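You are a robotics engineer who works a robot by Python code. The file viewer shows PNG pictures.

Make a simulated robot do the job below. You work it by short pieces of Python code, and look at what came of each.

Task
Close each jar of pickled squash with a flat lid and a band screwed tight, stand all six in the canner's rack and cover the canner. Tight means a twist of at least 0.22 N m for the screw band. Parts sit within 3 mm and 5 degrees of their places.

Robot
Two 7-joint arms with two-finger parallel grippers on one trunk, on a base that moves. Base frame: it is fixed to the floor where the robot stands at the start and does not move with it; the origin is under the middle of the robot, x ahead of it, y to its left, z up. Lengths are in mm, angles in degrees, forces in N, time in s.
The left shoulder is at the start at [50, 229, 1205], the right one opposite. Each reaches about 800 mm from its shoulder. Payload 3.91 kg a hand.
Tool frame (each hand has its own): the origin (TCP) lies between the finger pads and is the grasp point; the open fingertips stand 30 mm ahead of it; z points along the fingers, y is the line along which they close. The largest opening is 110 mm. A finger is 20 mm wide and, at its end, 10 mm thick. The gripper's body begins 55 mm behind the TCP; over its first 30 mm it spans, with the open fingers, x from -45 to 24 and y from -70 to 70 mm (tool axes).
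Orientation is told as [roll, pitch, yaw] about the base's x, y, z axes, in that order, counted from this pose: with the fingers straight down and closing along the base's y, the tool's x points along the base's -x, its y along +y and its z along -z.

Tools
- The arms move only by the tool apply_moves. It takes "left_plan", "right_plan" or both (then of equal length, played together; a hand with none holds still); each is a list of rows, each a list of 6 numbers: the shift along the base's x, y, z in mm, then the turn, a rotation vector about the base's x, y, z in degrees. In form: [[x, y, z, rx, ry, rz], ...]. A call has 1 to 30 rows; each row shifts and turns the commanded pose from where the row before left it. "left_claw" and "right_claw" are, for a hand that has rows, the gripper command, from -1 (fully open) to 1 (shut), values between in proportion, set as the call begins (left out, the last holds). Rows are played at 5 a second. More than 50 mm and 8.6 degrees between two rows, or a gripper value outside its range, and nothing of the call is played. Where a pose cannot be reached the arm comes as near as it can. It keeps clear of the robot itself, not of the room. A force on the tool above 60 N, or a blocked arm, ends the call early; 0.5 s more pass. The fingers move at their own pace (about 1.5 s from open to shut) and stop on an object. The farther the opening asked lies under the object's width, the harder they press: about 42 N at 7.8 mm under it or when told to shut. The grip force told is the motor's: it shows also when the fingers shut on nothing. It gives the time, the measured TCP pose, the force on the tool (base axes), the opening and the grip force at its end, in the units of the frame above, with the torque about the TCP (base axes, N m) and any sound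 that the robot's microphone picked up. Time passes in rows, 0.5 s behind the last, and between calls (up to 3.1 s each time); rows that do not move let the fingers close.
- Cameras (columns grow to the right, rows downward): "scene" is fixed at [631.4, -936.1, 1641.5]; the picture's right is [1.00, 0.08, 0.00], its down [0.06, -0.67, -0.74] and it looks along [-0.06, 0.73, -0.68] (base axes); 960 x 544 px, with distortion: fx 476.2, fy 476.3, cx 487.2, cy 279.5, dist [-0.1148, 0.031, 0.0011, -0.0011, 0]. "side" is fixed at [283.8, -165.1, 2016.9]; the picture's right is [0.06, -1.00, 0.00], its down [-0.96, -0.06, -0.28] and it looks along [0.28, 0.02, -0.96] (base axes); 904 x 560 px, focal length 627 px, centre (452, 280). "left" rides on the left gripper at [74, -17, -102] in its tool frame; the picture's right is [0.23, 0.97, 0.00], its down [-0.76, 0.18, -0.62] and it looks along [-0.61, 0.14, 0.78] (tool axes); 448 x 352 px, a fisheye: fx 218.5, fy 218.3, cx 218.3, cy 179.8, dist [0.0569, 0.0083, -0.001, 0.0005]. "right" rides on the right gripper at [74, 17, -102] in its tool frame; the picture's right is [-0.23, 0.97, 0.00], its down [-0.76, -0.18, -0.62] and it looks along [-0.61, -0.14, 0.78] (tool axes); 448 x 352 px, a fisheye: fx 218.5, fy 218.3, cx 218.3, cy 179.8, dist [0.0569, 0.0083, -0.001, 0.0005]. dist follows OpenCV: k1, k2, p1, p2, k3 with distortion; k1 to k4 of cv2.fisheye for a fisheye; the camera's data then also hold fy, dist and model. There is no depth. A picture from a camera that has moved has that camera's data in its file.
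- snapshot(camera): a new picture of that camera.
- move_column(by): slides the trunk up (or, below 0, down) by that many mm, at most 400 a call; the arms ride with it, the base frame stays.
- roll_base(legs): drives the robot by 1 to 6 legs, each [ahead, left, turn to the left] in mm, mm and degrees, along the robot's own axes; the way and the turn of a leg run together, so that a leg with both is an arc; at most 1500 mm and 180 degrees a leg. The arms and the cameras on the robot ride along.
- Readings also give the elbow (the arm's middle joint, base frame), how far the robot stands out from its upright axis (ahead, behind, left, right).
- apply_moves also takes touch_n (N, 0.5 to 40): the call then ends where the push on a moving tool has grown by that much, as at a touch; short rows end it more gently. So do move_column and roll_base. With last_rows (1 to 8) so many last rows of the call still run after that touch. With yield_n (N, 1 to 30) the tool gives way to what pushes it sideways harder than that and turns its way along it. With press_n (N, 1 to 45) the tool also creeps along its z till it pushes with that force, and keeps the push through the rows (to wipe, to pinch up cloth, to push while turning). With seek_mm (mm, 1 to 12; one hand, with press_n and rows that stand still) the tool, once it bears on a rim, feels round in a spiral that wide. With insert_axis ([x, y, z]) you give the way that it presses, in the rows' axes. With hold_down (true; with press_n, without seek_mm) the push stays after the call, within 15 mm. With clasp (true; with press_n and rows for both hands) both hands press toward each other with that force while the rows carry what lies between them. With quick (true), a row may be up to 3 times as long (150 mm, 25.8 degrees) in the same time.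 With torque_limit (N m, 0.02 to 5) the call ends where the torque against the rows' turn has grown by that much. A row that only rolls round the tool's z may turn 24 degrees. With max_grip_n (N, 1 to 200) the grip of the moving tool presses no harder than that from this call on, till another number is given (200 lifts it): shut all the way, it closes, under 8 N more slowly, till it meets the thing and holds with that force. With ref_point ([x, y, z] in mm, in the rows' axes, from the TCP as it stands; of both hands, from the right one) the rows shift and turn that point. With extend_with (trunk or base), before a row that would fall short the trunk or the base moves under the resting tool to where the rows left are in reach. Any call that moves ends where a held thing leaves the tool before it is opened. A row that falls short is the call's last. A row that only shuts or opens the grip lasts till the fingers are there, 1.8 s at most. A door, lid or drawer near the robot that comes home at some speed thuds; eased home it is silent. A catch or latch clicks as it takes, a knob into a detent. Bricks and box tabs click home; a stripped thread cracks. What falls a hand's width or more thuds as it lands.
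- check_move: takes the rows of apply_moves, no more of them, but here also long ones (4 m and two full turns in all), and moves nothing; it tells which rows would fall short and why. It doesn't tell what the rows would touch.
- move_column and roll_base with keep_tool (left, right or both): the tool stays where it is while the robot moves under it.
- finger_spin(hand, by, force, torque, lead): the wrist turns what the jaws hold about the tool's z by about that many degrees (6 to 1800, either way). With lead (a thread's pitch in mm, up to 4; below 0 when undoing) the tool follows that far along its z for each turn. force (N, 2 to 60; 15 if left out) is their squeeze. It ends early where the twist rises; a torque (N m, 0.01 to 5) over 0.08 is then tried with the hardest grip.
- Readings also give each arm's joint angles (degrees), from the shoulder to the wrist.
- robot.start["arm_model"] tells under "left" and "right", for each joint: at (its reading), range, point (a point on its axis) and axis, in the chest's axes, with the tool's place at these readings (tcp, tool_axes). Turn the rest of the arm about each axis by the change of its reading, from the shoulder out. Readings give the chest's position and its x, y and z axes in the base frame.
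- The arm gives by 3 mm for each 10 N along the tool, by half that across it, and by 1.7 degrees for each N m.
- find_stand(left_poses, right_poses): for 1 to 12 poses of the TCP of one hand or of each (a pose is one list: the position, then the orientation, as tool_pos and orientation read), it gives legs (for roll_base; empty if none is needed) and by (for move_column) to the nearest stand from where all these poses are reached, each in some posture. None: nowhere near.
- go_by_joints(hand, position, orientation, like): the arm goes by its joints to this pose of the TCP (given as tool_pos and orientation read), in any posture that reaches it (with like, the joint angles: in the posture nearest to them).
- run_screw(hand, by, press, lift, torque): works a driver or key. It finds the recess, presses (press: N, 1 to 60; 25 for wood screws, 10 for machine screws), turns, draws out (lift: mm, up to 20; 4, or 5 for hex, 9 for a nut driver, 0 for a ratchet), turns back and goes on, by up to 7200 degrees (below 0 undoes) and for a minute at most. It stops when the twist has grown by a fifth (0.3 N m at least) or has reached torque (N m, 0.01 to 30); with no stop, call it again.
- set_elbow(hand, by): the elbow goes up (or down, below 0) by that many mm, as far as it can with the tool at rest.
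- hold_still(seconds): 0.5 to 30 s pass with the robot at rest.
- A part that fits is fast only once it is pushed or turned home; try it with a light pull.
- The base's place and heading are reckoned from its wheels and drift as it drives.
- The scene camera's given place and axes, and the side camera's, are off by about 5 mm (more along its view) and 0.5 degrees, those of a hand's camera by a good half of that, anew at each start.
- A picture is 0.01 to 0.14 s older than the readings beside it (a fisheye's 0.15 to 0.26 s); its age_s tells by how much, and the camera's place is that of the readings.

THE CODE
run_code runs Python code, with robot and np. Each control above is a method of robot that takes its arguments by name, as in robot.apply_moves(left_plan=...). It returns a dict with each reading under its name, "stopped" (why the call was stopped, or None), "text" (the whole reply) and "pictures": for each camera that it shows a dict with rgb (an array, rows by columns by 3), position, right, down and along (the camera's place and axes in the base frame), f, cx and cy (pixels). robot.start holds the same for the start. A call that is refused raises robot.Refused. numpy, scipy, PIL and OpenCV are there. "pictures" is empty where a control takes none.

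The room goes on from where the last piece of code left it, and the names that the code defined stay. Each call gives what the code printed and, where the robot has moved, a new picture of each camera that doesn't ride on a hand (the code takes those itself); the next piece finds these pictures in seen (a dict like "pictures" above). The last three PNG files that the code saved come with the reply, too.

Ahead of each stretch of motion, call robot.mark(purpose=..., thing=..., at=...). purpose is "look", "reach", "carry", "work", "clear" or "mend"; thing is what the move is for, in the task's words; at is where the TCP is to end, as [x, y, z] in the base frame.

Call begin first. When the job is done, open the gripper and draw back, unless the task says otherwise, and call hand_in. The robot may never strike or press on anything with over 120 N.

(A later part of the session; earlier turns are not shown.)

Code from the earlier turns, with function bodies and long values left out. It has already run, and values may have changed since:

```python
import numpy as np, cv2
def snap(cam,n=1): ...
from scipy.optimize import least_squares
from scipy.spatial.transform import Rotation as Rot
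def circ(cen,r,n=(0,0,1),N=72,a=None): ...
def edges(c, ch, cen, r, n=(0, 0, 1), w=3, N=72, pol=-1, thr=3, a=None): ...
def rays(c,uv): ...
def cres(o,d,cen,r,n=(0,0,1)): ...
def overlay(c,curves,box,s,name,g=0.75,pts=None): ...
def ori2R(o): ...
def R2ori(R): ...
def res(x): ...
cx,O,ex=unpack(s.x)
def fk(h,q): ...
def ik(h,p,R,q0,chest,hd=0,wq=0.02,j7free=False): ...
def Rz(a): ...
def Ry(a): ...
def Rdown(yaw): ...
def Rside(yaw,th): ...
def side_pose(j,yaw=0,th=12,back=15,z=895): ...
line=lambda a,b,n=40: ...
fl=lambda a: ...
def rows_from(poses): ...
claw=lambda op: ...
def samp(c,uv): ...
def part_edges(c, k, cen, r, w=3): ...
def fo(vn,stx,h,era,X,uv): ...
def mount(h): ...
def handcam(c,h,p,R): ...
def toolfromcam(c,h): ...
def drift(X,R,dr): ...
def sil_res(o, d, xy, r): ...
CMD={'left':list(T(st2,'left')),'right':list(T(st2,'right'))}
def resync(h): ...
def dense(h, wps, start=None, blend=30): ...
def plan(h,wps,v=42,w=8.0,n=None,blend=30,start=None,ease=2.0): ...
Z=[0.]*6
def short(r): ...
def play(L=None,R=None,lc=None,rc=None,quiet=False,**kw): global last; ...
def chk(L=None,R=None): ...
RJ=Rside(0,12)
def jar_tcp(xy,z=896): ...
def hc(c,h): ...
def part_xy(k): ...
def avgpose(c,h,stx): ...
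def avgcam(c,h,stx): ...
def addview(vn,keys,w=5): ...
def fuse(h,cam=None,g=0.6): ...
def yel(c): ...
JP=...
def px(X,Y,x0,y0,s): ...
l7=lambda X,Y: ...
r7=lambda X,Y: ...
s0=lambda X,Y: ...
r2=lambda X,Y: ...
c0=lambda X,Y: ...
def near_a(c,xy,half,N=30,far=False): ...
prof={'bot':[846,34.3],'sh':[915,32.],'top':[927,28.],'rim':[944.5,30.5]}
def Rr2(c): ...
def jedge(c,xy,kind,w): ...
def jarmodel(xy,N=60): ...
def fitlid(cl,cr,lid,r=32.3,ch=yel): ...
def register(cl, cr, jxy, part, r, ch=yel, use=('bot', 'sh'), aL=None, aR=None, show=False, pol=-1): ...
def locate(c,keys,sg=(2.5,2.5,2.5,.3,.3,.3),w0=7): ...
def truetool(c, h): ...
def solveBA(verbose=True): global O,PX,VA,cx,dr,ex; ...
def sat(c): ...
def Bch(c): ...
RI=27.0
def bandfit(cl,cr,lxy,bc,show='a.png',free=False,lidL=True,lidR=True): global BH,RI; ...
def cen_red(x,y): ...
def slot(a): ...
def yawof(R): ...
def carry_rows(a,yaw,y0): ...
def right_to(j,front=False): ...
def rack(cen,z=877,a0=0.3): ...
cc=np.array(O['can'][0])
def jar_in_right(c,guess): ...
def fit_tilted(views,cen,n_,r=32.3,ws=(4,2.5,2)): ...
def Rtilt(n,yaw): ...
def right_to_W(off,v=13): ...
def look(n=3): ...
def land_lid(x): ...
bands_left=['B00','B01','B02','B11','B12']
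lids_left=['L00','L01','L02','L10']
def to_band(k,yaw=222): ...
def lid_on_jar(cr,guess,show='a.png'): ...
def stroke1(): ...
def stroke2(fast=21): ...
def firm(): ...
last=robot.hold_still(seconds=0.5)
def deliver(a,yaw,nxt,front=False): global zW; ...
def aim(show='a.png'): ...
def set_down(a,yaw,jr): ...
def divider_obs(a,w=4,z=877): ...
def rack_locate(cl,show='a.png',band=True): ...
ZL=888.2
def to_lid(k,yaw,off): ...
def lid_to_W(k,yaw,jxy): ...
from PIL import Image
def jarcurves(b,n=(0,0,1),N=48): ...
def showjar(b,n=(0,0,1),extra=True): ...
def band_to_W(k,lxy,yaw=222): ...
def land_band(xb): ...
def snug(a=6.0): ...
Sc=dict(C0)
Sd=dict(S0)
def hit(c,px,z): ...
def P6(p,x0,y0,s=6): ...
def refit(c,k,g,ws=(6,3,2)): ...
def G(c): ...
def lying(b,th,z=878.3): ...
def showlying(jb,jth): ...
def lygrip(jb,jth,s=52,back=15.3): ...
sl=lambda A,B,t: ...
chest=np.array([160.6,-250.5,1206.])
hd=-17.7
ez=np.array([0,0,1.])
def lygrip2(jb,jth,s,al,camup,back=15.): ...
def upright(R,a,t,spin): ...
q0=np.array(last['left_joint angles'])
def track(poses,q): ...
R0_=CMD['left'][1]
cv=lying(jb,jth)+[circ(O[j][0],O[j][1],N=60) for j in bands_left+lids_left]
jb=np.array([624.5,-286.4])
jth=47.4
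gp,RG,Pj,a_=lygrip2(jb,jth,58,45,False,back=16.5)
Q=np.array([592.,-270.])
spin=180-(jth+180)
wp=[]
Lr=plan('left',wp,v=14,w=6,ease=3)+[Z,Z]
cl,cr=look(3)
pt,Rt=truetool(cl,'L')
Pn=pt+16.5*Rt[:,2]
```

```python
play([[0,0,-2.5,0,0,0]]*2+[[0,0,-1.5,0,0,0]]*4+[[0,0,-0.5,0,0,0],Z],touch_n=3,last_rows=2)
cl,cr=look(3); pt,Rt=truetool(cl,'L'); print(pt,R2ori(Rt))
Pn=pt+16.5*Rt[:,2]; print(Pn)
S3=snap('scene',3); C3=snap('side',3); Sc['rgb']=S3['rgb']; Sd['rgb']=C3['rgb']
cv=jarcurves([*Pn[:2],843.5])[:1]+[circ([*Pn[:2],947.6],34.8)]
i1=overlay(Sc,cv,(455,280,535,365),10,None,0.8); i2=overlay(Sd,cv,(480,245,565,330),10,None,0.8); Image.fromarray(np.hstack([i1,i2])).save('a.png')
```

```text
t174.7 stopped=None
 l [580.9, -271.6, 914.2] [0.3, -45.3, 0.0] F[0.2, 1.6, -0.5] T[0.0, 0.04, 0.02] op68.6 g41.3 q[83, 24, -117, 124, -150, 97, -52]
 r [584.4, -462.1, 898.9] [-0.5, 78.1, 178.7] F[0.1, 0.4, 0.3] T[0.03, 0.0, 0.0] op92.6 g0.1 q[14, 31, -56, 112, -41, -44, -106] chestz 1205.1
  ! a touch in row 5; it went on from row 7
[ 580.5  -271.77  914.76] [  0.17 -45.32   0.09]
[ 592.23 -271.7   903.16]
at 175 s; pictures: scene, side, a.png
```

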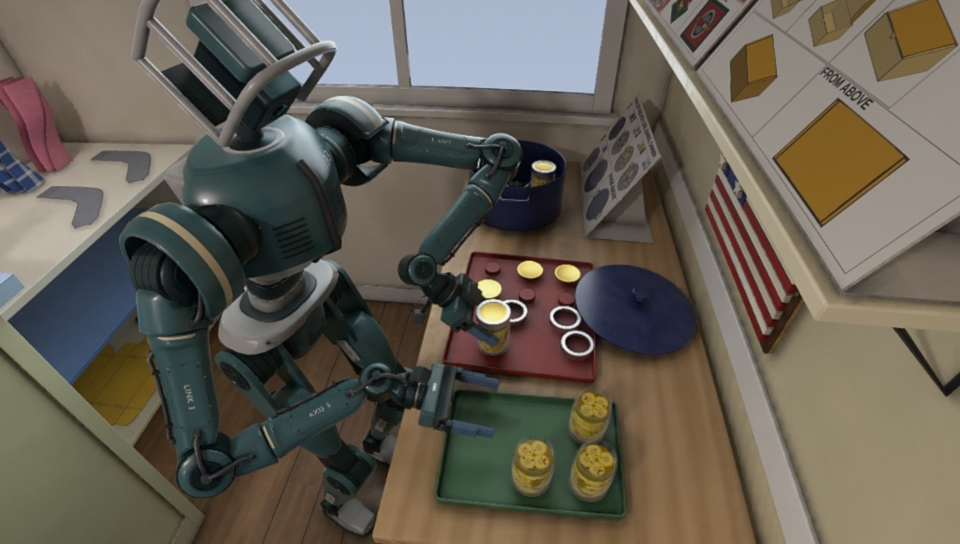

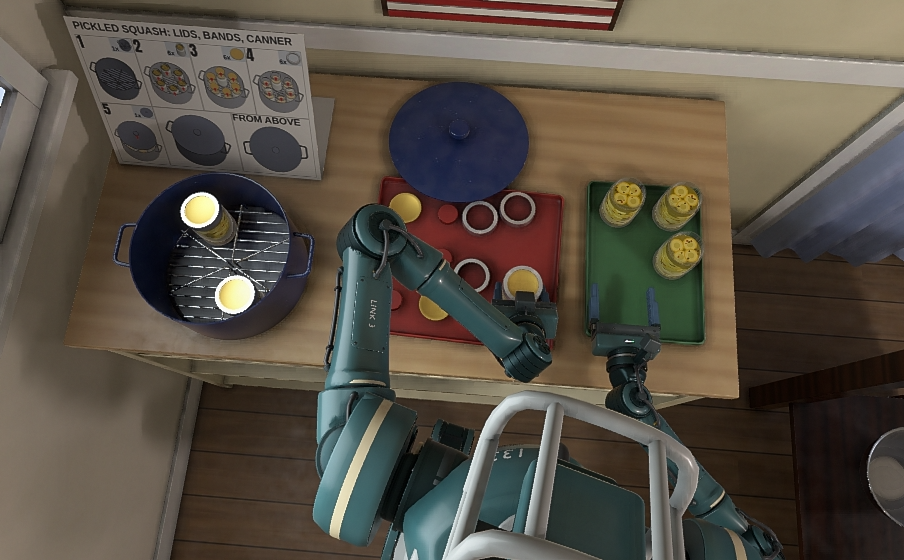

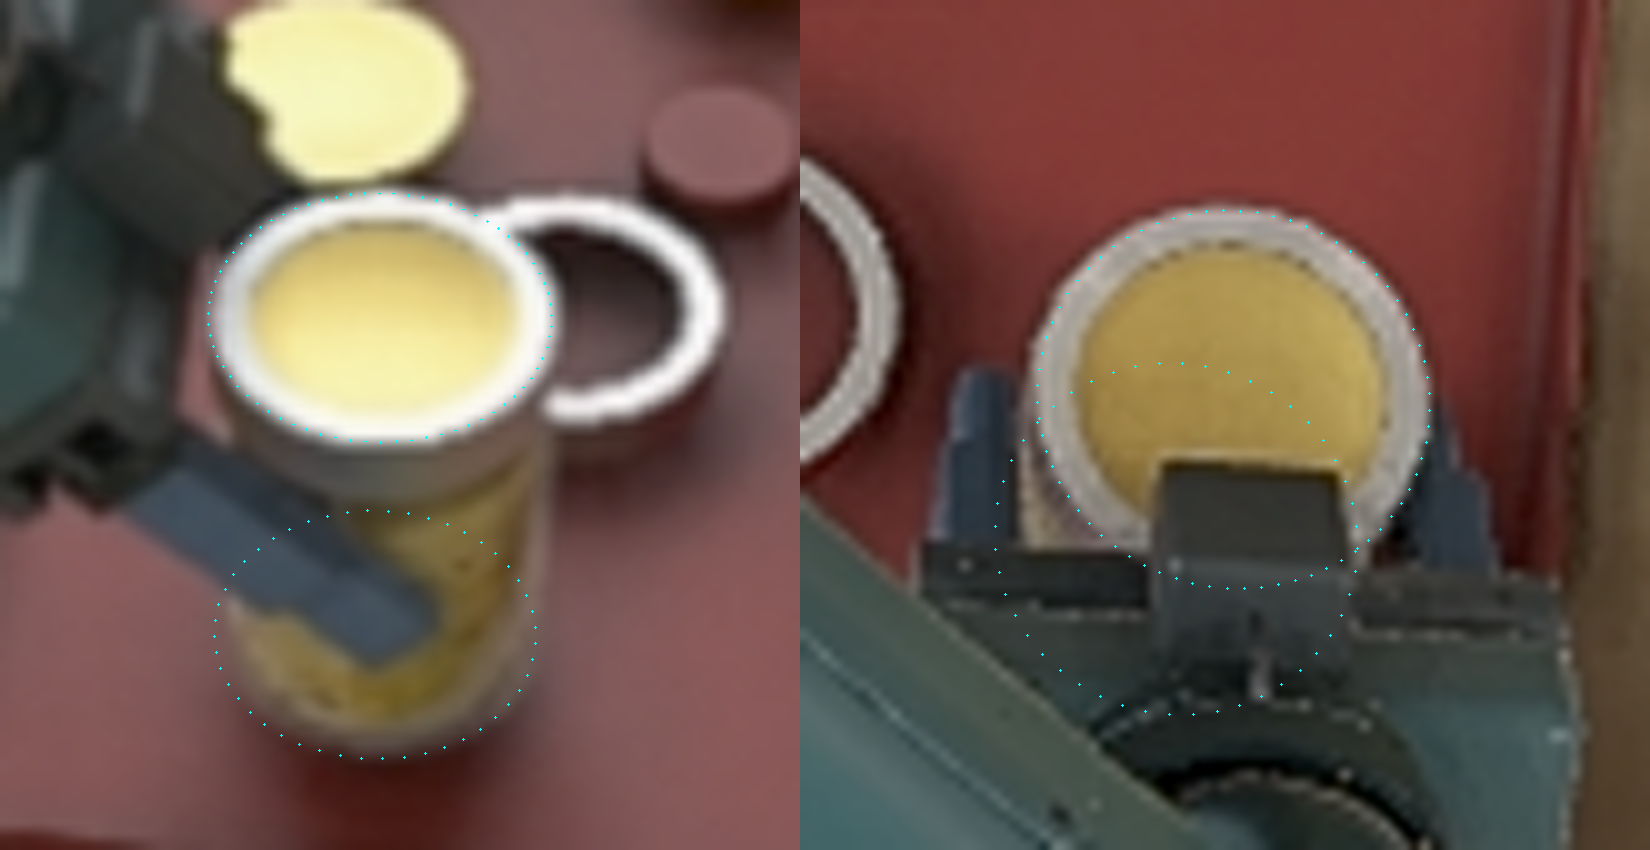

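```python
Q=np.array([592.6,-271.3]); ZD=952.0
CMD['left']=[pt.copy(),Rt.copy()]; p=pt.copy()
Lr=[Z]*3+plan('left',[(np.r_[Q[0]-12,Q[1],940],sl(Rt,Rdown(0),.35),10),(np.r_[Q,ZD],Rdown(0))],v=14,w=8,ease=2)
RJ2=Rz(25)@RJ; CMD['right']=[np.array([584.3,-461.8,898.8]),ori2R(last['right_orientation'])]
g=np.r_[Q,895.6]-15*RJ2[:,2]; u=np.array([np.cos(np.radians(25)),np.sin(np.radians(25)),0])
Rr_=[Z]*7+plan('right',[(np.array([527,-365,903.]),Rz(18)@RJ,35),(g-48*u+[0,0,2],RJ2,16),(g,RJ2)],v=26,ease=2.5)+[Z,Z]
print(len(Lr),len(Rr_)); assert chk(Lr,Rr_)
robot.mark(purpose='mend',thing='dropped jar: new grip on its band',at=fl(np.r_[Q,ZD]))
play(Lr,Rr_,lc=claw(84),rc=claw(92))
cl,cr=look(3); print(truetool(cl,'L')[0],truetool(cr,'R')[0],g); jr=jar_in_right(cr,Q); print(jr, RJ2.T@np.r_[jr[1],0])
cv=[circ([*jr[0],947.6],34.8),circ([*jr[0],947.6],27.8),circ([*jr[0],931.9],34.9),circ([*jr[0],prof['sh'][0]],prof['sh'][1])]
i1=overlay(cl,cv,(120,60,310,250),4,None,0.7); i2=overlay(cr,cv,(110,25,300,215),4,None,0.7); Image.fromarray(np.hstack([i1,i2])).save('a.png')
```

```text
11 20
t179.3 stopped=None
 l [592.9, -270.8, 951.7] [-0.4, 0.0, 0.1] F[0.8, 0.0, 0.6] T[0.0, 0.01, -0.01] op83.2 g0.0 q[87, 35, -98, 108, -96, 81, -89]
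 r [578.3, -277.3, 897.7] [0.6, 78.2, -154.7] F[-0.3, -0.5, -0.3] T[-0.01, 0.01, 0.03] op92.6 g0.1 q[23, 18, -72, 105, -34, -34, -117] chestz 1205.1
[ 593.21 -271.1   951.58] [ 578.75 -277.38  898.43] [ 579.3  -277.5   898.72]
(array([ 592.97, -270.98]), array([14.22,  6.4 ]), np.float64(0.06319498809752844)) [ 3.24  0.21 15.25]
at 179 s; pictures: scene, side, a.png
```

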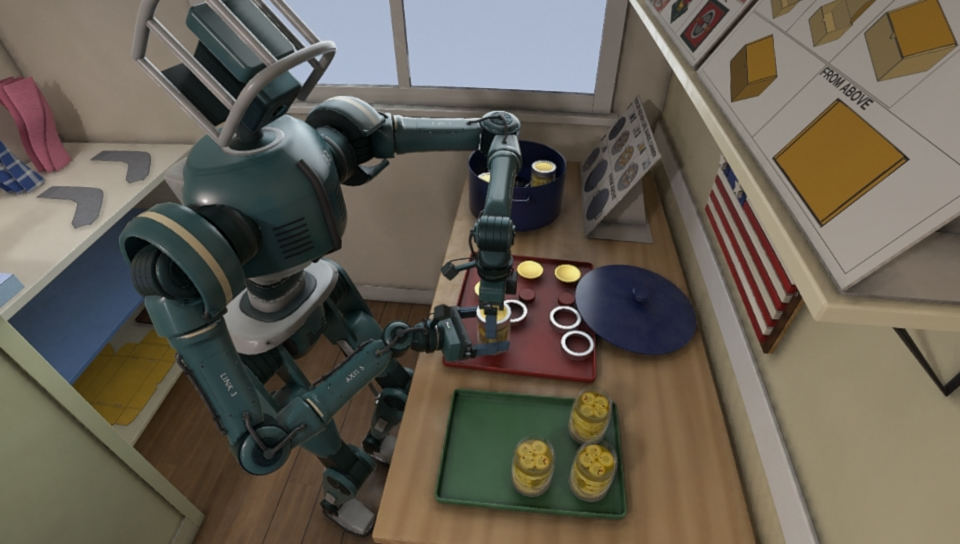

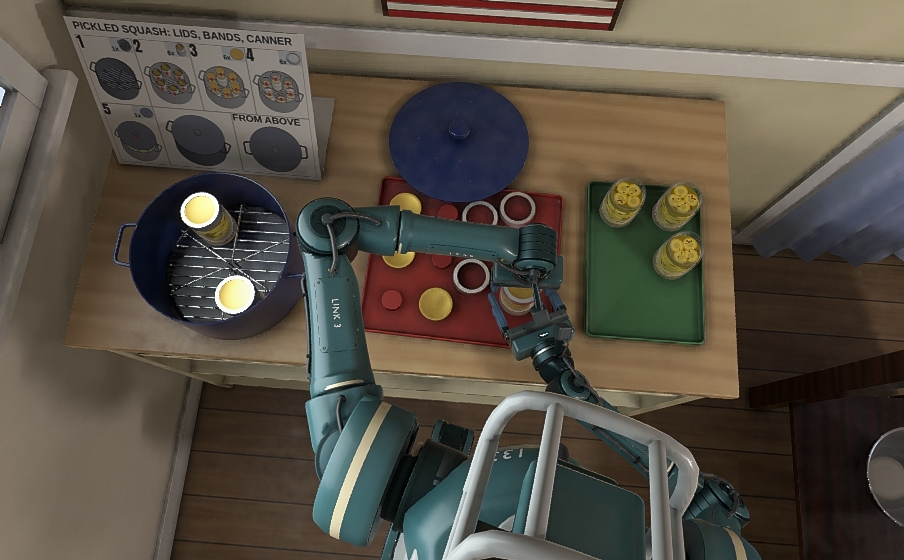

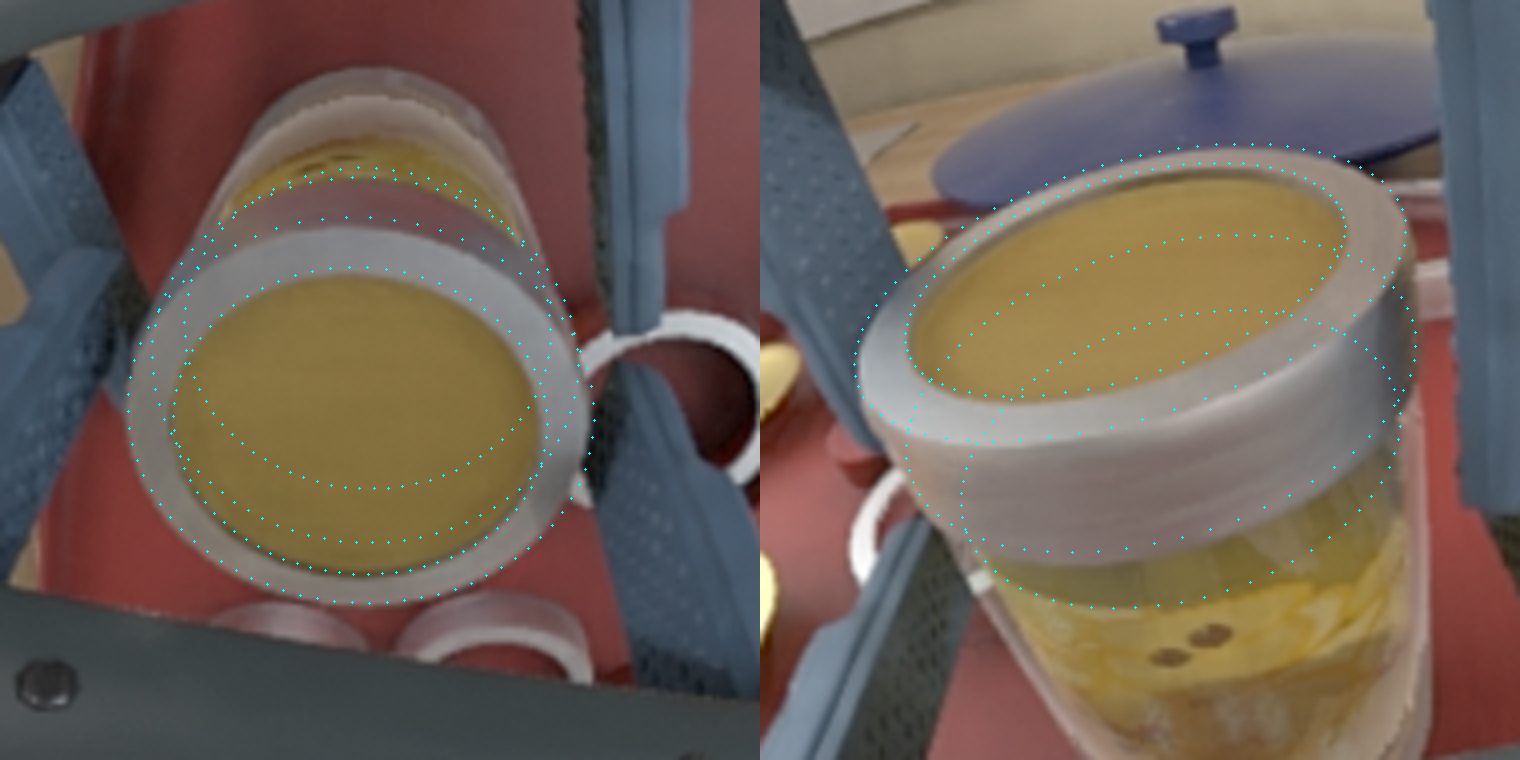

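```python
robot.mark(purpose='mend',thing='screw band of the dropped jar: check its twist',at=fl(np.r_[Q,ZD]))
play([[0.4,0,0,0,0,0],Z,Z,Z],[Z]*4,lc=1.0,rc=1.0)
assert 66<last['left_opening']<72 and 66<last['right_opening']<72
tq=snug(3.5)
```

```text
t180.7 stopped=None
 l [592.9, -271.1, 951.6] [-0.3, 0.1, 0.1] F[0.0, 1.0, -0.2] T[-0.18, 0.3, -0.14] op69.0 g42.0 q[87, 35, -98, 108, -96, 81, -89]
 r [578.5, -277.5, 897.4] [0.4, 78.2, -154.7] F[-1.1, 0.4, -0.3] T[0.21, -0.33, 0.12] op68.9 g41.6 q[23, 18, -72, 105, -34, -34, -117] chestz 1205.1
t181.6 stopped=None
 l [593.1, -271.0, 951.7] [-0.3, 0.2, -2.0] F[-0.9, -1.1, 0.3] T[0.06, -0.12, 0.76] op69.1 g41.5 q[87, 35, -98, 108, -96, 81, -91]
 r [581.1, -277.0, 898.3] [0.3, 78.1, -156.1] F[1.7, 1.6, -0.8] T[-0.09, 0.2, -0.77] op68.9 g42.4 q[22, 17, -71, 104, -35, -35, -117] chestz 1205.0
at 182 s; pictures: scene, side
```

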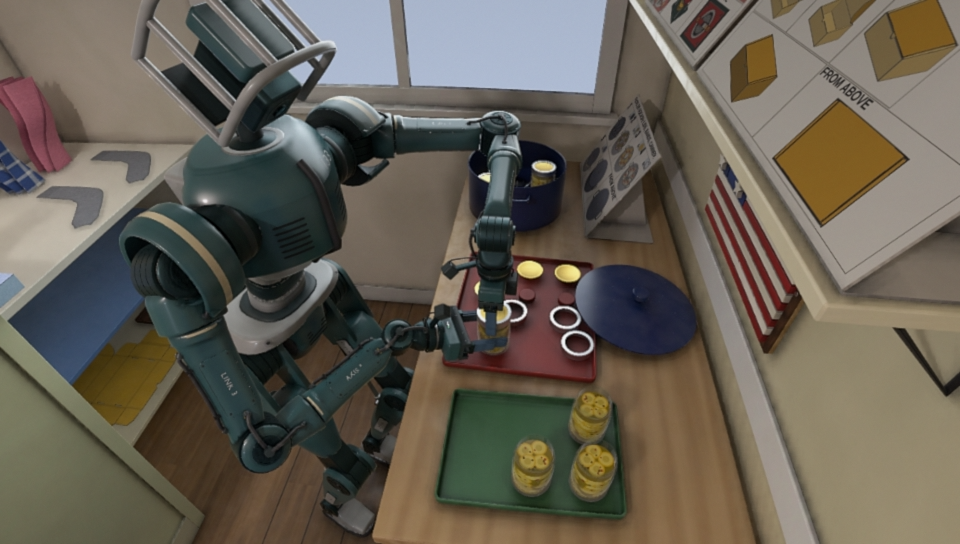

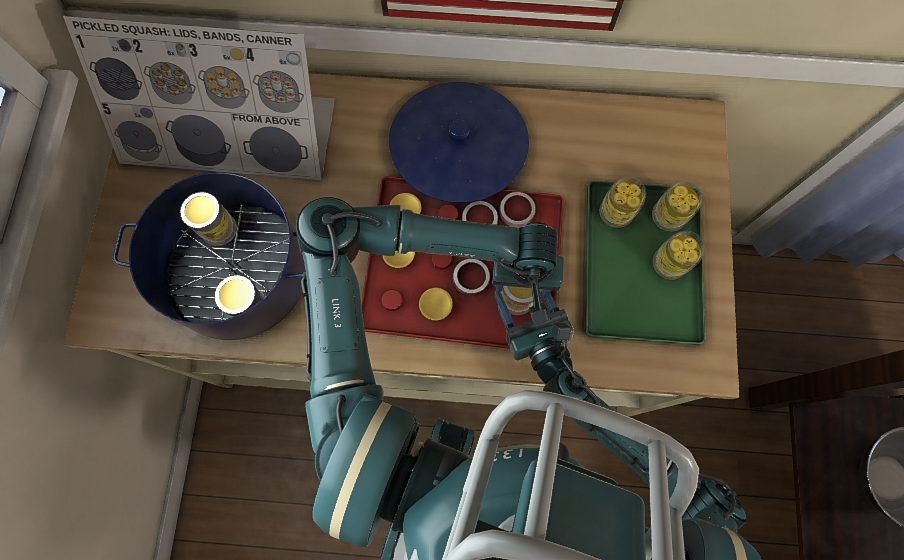

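```python
g0=np.r_[Q,895.6]-15*RJ2[:,2]; CMD['right']=[g0.copy(),RJ2.copy()]
g=jar_tcp(JP['J11'],895.6)
Rr_=[Z]*3+plan('right',[(g0-50*u+[0,0,3],RJ2,16),(np.array([527,-375,904.]),Rz(17)@RJ,40),(np.array([585,g[1],902.]),RJ,35),(g,RJ)],v=32,ease=2.5)+[Z,Z]
print(len(Rr_)); assert chk(None,Rr_)
robot.mark(purpose='reach',thing='fourth jar',at=fl(g))
play(None,Rr_,rc=claw(92))
cl,cr=look(3); jr=jar_in_right(cr,JP['J11']); print(jr,truetool(cr,'R')[0])
def band_in_tool(cl,zt=5.,show='a.png'):
    pt,Rt=truetool(cl,'L'); top=pt+Rt@[0,0,zt]; n_=-Rt[:,2]
    for w in (8,3,2):
        e1=edges(cl,Bch(cl),top,RI,n_,w=w,thr=4,pol=1,N=60); d1=rays(cl,e1)
        e2=edges(cl,Bch(cl),top,34.8,n_,w=min(w,4),thr=4,a=near_a(cl,top[:2],75,40,far=True)); d2=rays(cl,e2)
        top=least_squares(lambda p:np.r_[cres(cl['position'],d1,p,RI,n_),cres(cl['position'],d2,p,34.8,n_),(p-top)*0.1],top,loss='cauchy',f_scale=0.4).x
    if show: overlay(cl,[circ(top,34.8,n_),circ(top,RI,n_)],(120,60,310,250),4,show,0.7)
    return Rt.T@(top-pt)
b0=band_in_tool(cl); print('band in tool',b0)
overlay(cr,[circ([*jr[0],prof['sh'][0]],prof['sh'][1],N=50)],(110,25,330,235),3,'b.png',0.8);
```

```text
20
t186.2 stopped=None
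 l [593.0, -271.0, 951.7] [-0.3, 0.2, -3.3] F[-0.4, -0.5, 0.2] T[-0.04, -0.02, 0.01] op69.0 g41.4 q[87, 35, -98, 108, -96, 81, -92]
 r [673.6, -565.4, 900.0] [-0.8, 77.9, 179.1] F[-0.2, -0.7, -0.1] T[0.01, 0.0, 0.01] op91.7 g0.0 q[28, 36, -54, 94, -30, -27, -102] chestz 1205.1
(array([ 684.74, -566.79]), array([11.44, -1.68]), np.float64(0.22196409092126146)) [ 673.3  -565.11  899.48]
band in tool [-1.15  0.01  4.3 ]
at 186 s; pictures: scene, side, a.png, b.png
```

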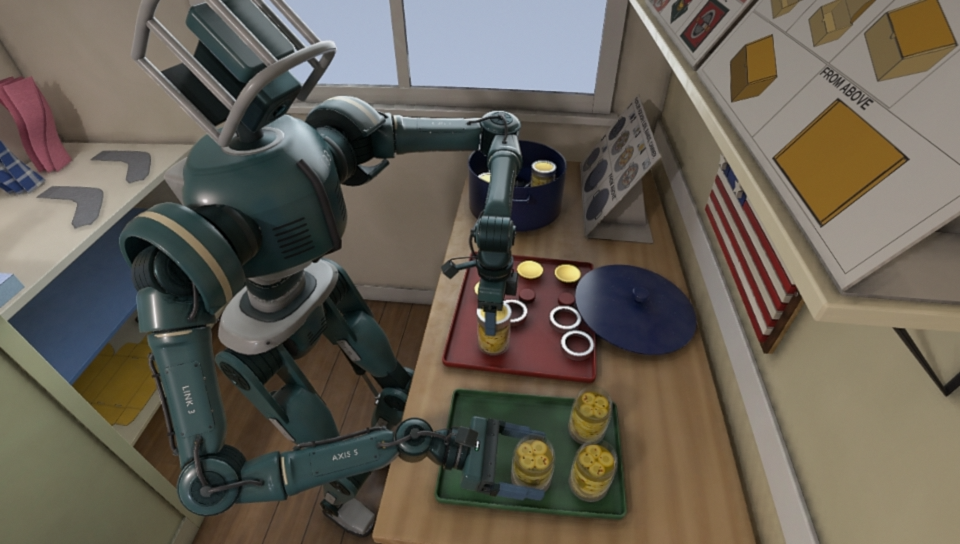

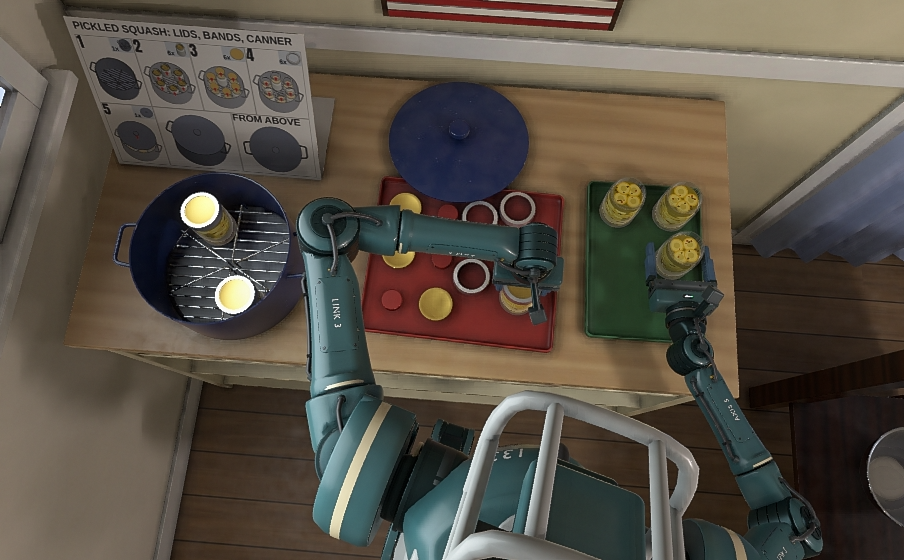

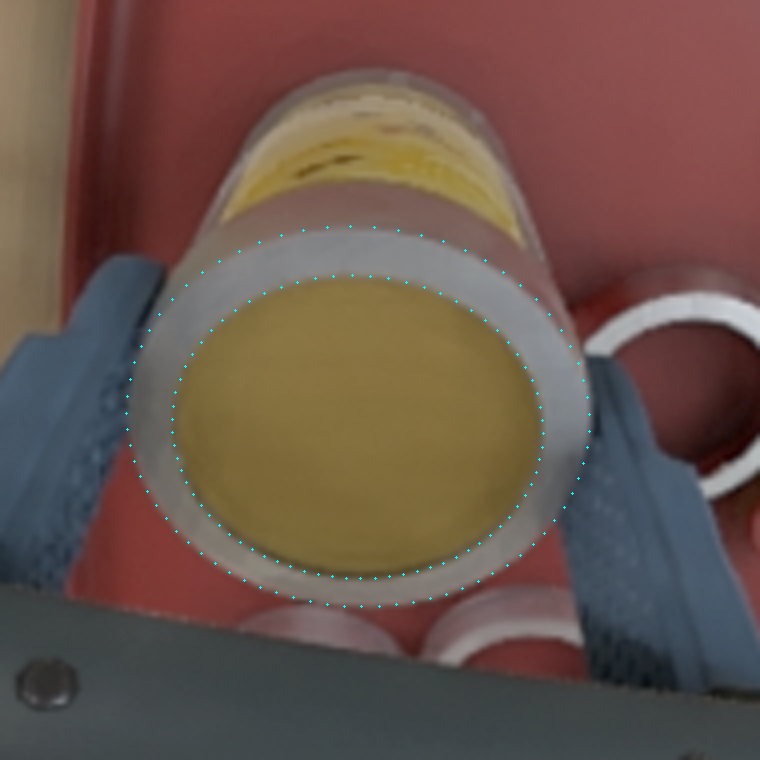

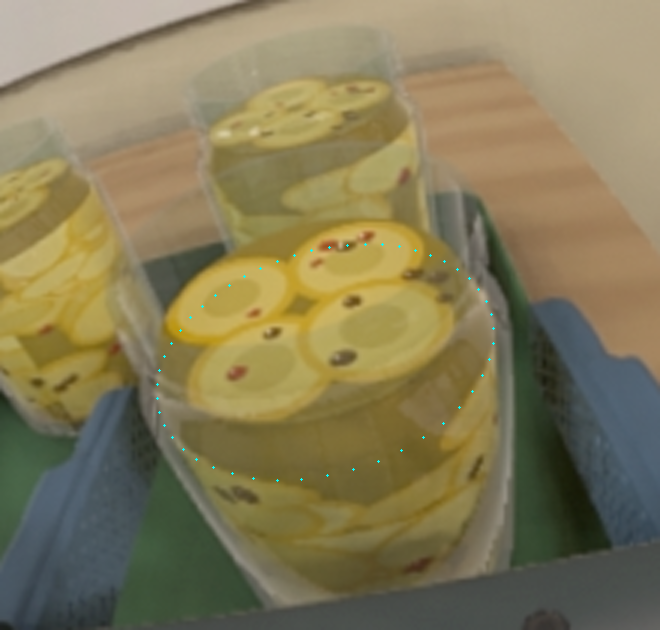

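```python
def carry2(a,yaw,via):
    global zW
    pt,Rt=truetool(look(1)[0],'L'); CMD['left']=[pt.copy(),Rt.copy()]; zW=pt[2]; y0=yawof(Rt); s=slot(a); f=lambda t:Rdown(y0+(yaw-y0)*t); zt=zW+166
    Lr=plan('left',[(np.array(v[:3],float),f(v[3]),v[4]) for v in via(pt,zt)]+[(np.r_[s[0]*.7+610*.3,s[1]-70,zt],f(.95),40),(np.r_[s,zt-4],f(1))],v=31,ease=3)+[Z,Z]
    print(len(Lr)); assert chk(Lr[:30])
    robot.mark(purpose='carry',thing="closed jar into the canner's rack",at=fl([*slot(a),zW+7]))
    play(Lr[:30])
    if last['stopped']: return
    if len(Lr)>30: play(Lr[30:])
    cl,cr=look(2); b=band_in_tool(cl,b0[2],'b.png'); print('band in tool',b)
    a_,pt,Rt=rack_locate(cl,None)
    overlay(a_,rack(cc)+[circ(cc,139.9,N=150),circ([*slot(a),852],35),circ(pt+Rt@b,34.8),circ(pt+Rt@(b+[0,0,100]),34.9)],(0,0,448,260),3,'a.png',0.55)
    return pt,Rt,b
print(slot(90))
pt,Rt,b=carry2(90,90,lambda p,zt:[(p[0],p[1],p[2]+48,.03,24),(600,-100,1040,.35,60),(606,50,zt,.6,50)])
```

```text
[615.29 366.3 ]
27
t191.8 stopped=None
 l [616.4, 367.8, 1113.5] [0.1, -0.2, 89.6] F[0.4, 0.0, -4.1] T[-0.01, -0.01, -0.01] op69.0 g41.3 q[101, 97, -78, 62, -103, 110, -110]
 r [673.6, -565.4, 900.1] [-0.5, 77.9, 179.3] F[0.2, -0.4, 0.0] T[-0.02, -0.04, -0.01] op91.7 g0.1 q[28, 35, -54, 94, -30, -27, -103] chestz 1205.1
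band in tool [-1.22  0.    4.14]
divider pts [24 27 27 24  2  1] tool [ 614.6  368.  1113.6] read [ 615.9  368.4 1113.7]
at 192 s; pictures: scene, side, b.png, a.png
```

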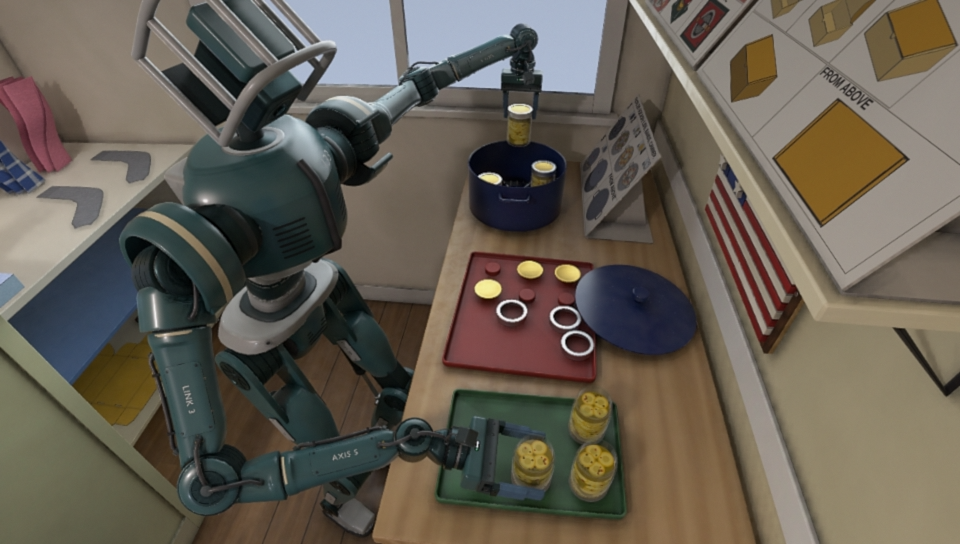

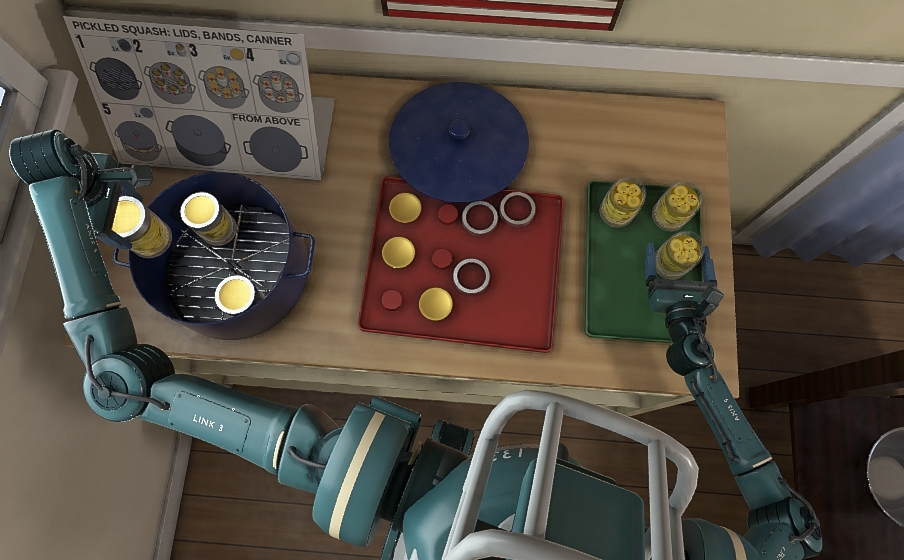

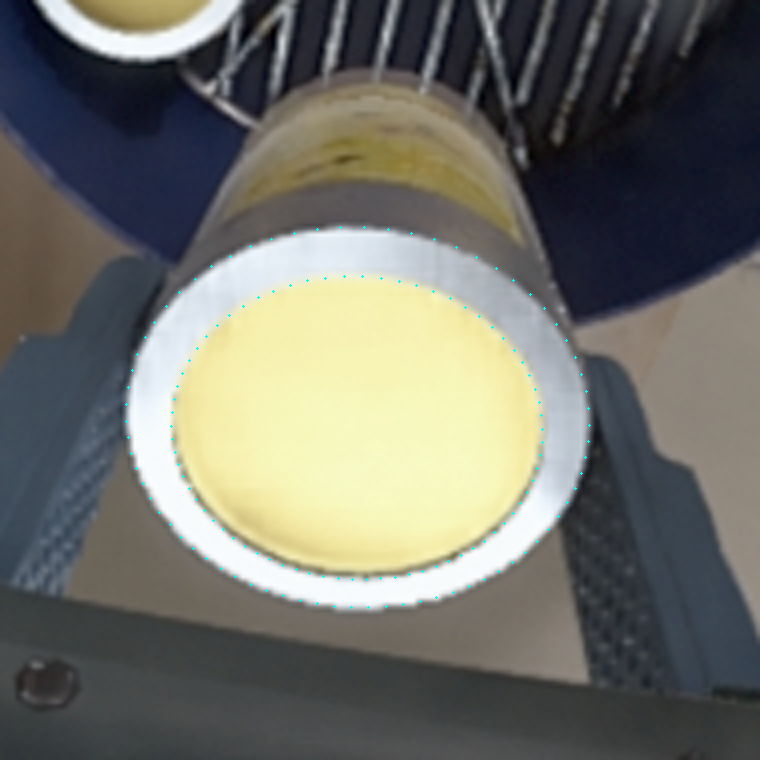

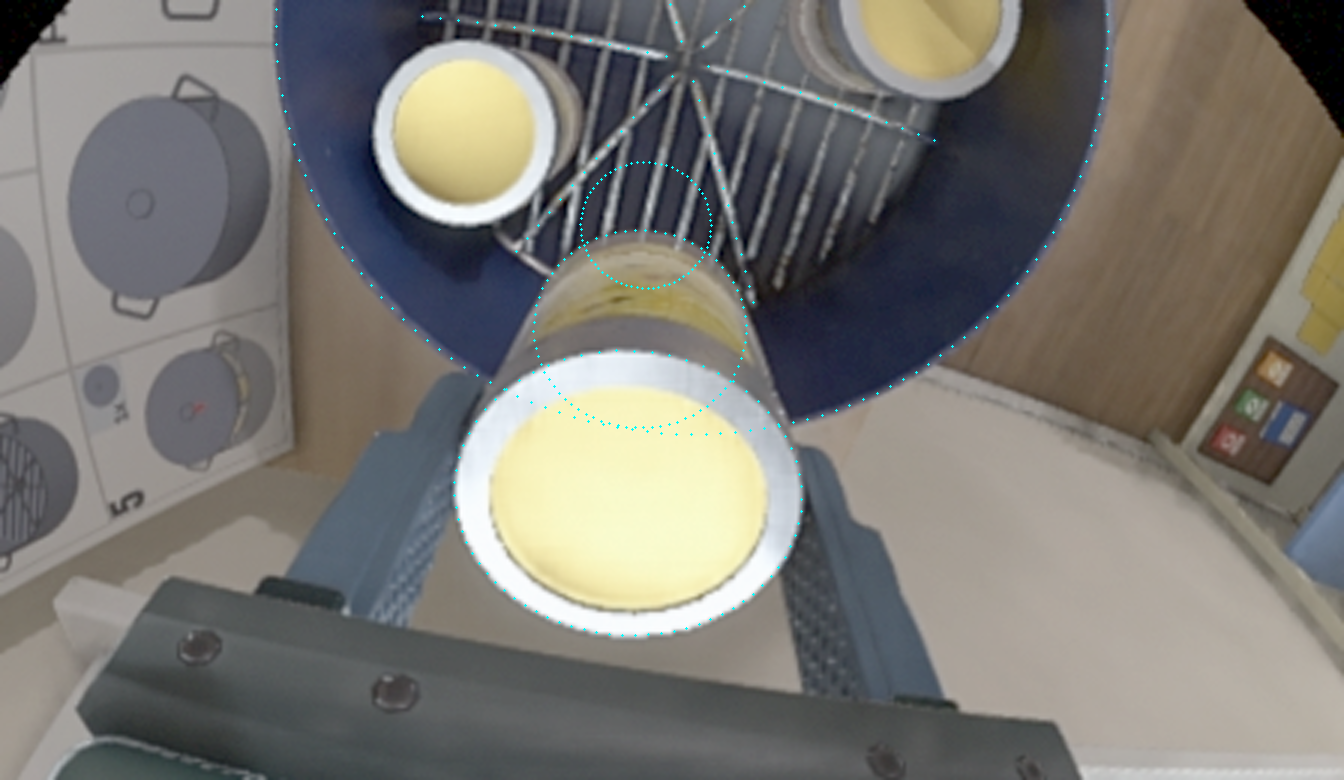

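```python
def set_down2(a,yaw,pt,Rt,b):
    CMD['left']=[pt.copy(),Rt.copy()]; s=slot(a)-(Rdown(yaw)@b)[:2]
    Lr=plan('left',[(np.r_[s,pt[2]-35],Rdown(yaw),15),(np.r_[s,zW+19],Rdown(yaw))],v=24,ease=2.5)+[Z]
    assert chk(Lr+[[0,0,-18,0,0,0]]); play(Lr,quiet=True)
    if last['stopped']: print(short(last)); return
    cl,cr=look(2); a_,p2,R2_=rack_locate(cl,None); d=np.clip(slot(a)-(p2+R2_@b)[:2],-3,3)*0.85; print('corr',d,'F',last['left_contact_force'])
    play([fl([d[0],d[1],-2.5,0,0,0])]+[[0,0,-2.5,0,0,0]]*6+[[0,0,-0.8,0,0,0]]*2,touch_n=2.5,last_rows=2)
    cl,cr=look(2); a_,p2,R2_=rack_locate(cl,None); print('jar-slot',(p2+R2_@b)[:2]-slot(a),'rise',p2[2]-zW)
    overlay(a_,rack(cc)+[circ(cc,139.9,N=150),circ([*slot(a),p2[2]-b[2]],34.8)],(0,0,448,260),3,'a.png',0.55)
    CMD['left']=[p2.copy(),R2_.copy()]
set_down2(90,90,pt,Rt,b)
```

```text
divider pts [ 9 23 26 24  0  0] tool [614.9 365.1 971. ] read [615.6 364.5 971.1]
corr [0.29 0.03] F [-0.4, -0.3, -3.1]
t196.4 stopped=None
 l [617.0, 364.1, 959.9] [-0.4, 0.3, 89.6] F[-1.1, -0.8, 0.5] T[0.01, -0.05, -0.04] op69.0 g41.3 q[94, 100, -104, 65, -86, 81, -108]
 r [673.4, -565.7, 900.1] [-0.6, 78.0, 179.0] F[-0.2, 0.6, -0.1] T[-0.02, -0.02, 0.0] op91.7 g0.1 q[28, 36, -54, 94, -30, -28, -102] chestz 1202.9
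  ! a touch in row 6; it went on from row 8
divider pts [10 22 25 23  0  0] tool [615.6 363.9 959.8] read [616.2 363.8 959.9]
jar-slot [ 0.37 -1.16] rise 8.592060561159428
at 196 s; pictures: scene, side, a.png
```

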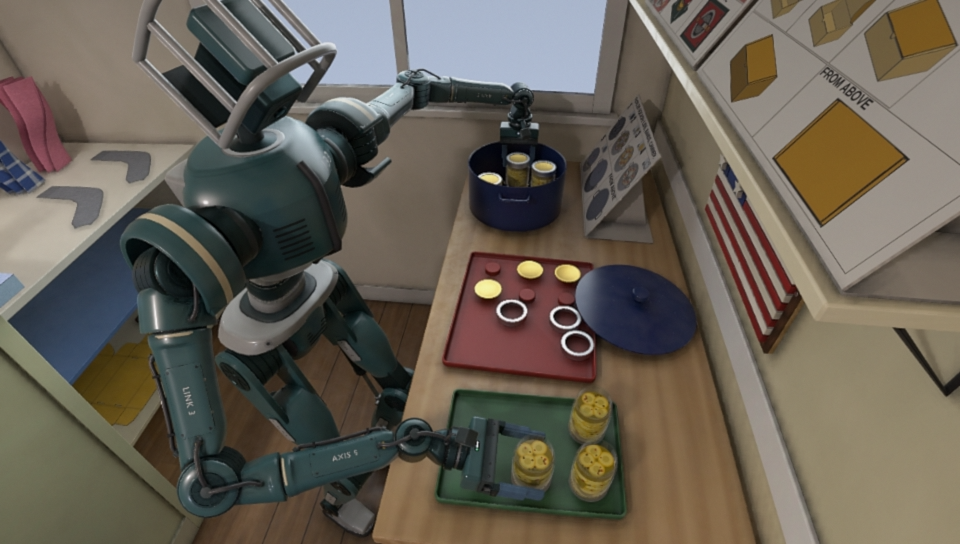

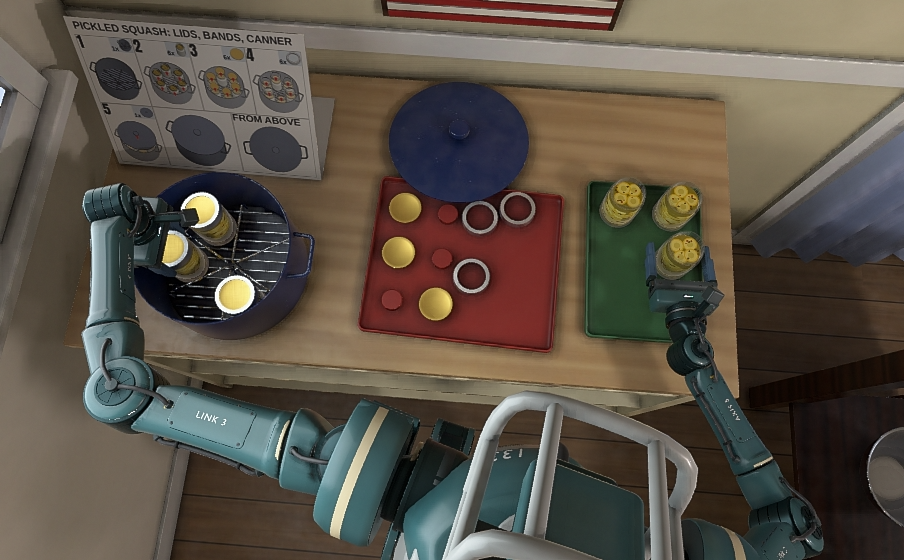

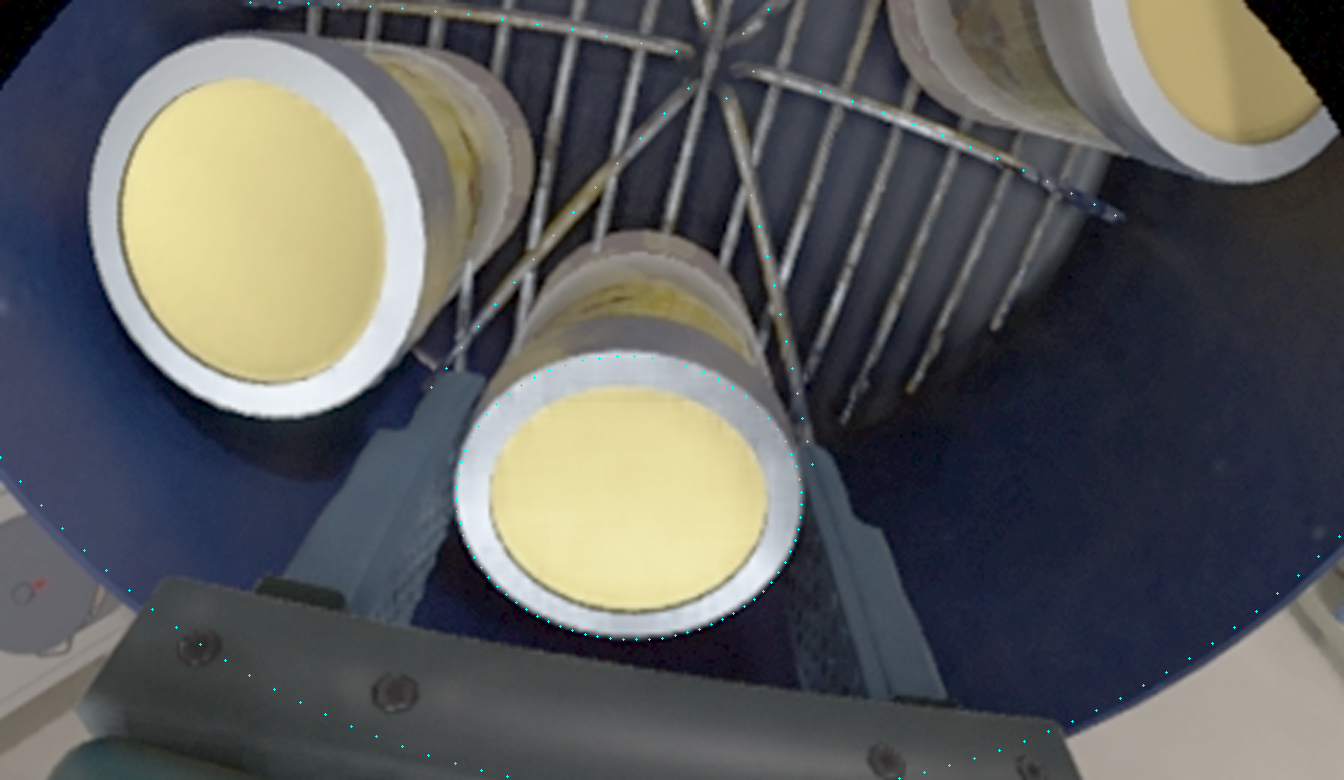

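```python
def to_lid2(k,yaw,jr):
    p=CMD['left'][0].copy(); y0=yawof(CMD['left'][1]); q=part_xy(k); f=lambda t:Rdown(y0+(yaw-y0)*t)
    robot.mark(purpose='clear',thing='jar in the rack',at=fl(p+[0,0,85]))
    Lr=[Z,Z,Z]+plan('left',[(np.r_[p[:2],1058],f(0),26),(np.r_[p[0]*.3+q[0]*.7,max(min(p[1]-30,70),q[1]+50),1056],f(.6),50),(np.r_[q,ZL+70],f(.97),30),(np.r_[q,ZL+26],f(1))],ease=2.5)+[Z,Z]
    print(len(Lr)); assert len(Lr)<=30 and chk(Lr)
    robot.mark(purpose='reach',thing='flat lid; grip on the next jar',at=fl(np.r_[q,ZL]))
    play(Lr,[Z],lc=claw(78),rc=1.0)
    cl,cr=look(); a,m,n=locate(cl,bands_left+lids_left,w0=5); pt,Rt=truetool(a,'L'); print('true-cmd',pt-CMD['left'][0],round(m,2),n,R2ori(Rt))
    CMD['left']=[pt.copy(),Rt.copy()]
    overlay(a,[circ(O[j][0],O[j][1],N=60) for j in bands_left+lids_left],(0,0,448,260),2.2,'b.png',0.8)
    jr=jar_in_right(cr,jr[0]); print(jr)
    overlay(cr,jarcurves([*jr[0],843.5]),(110,25,330,235),4,'a.png',0.8)
    return m,jr,cr
m,jr,cr_ref=to_lid2('L10',132,jr)
```

```text
22
t201.4 stopped=None
 l [569.0, -116.4, 913.3] [-0.1, -0.1, 132.0] F[0.4, 0.6, 0.0] T[0.0, 0.03, 0.01] op77.7 g0.1 q[82, 65, -102, 125, -104, 77, 32]
 r [673.5, -565.8, 900.1] [-0.5, 78.0, 179.1] F[-0.3, -0.3, 0.4] T[-0.04, -0.02, 0.02] op69.3 g42.2 q[28, 36, -54, 94, -30, -27, -103] chestz 1203.1
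true-cmd [ 0.99 -0.3  -2.42] 0.26 [('B01', 42), ('L01', 72), ('L02', 19), ('L10', 72)] [  0.19  -0.37 132.05]
(array([ 684.7, -565.4]), array([11.47,  0.12]), np.float64(0.31108011262853985))
at 201 s; pictures: scene, side, b.png, a.png
```

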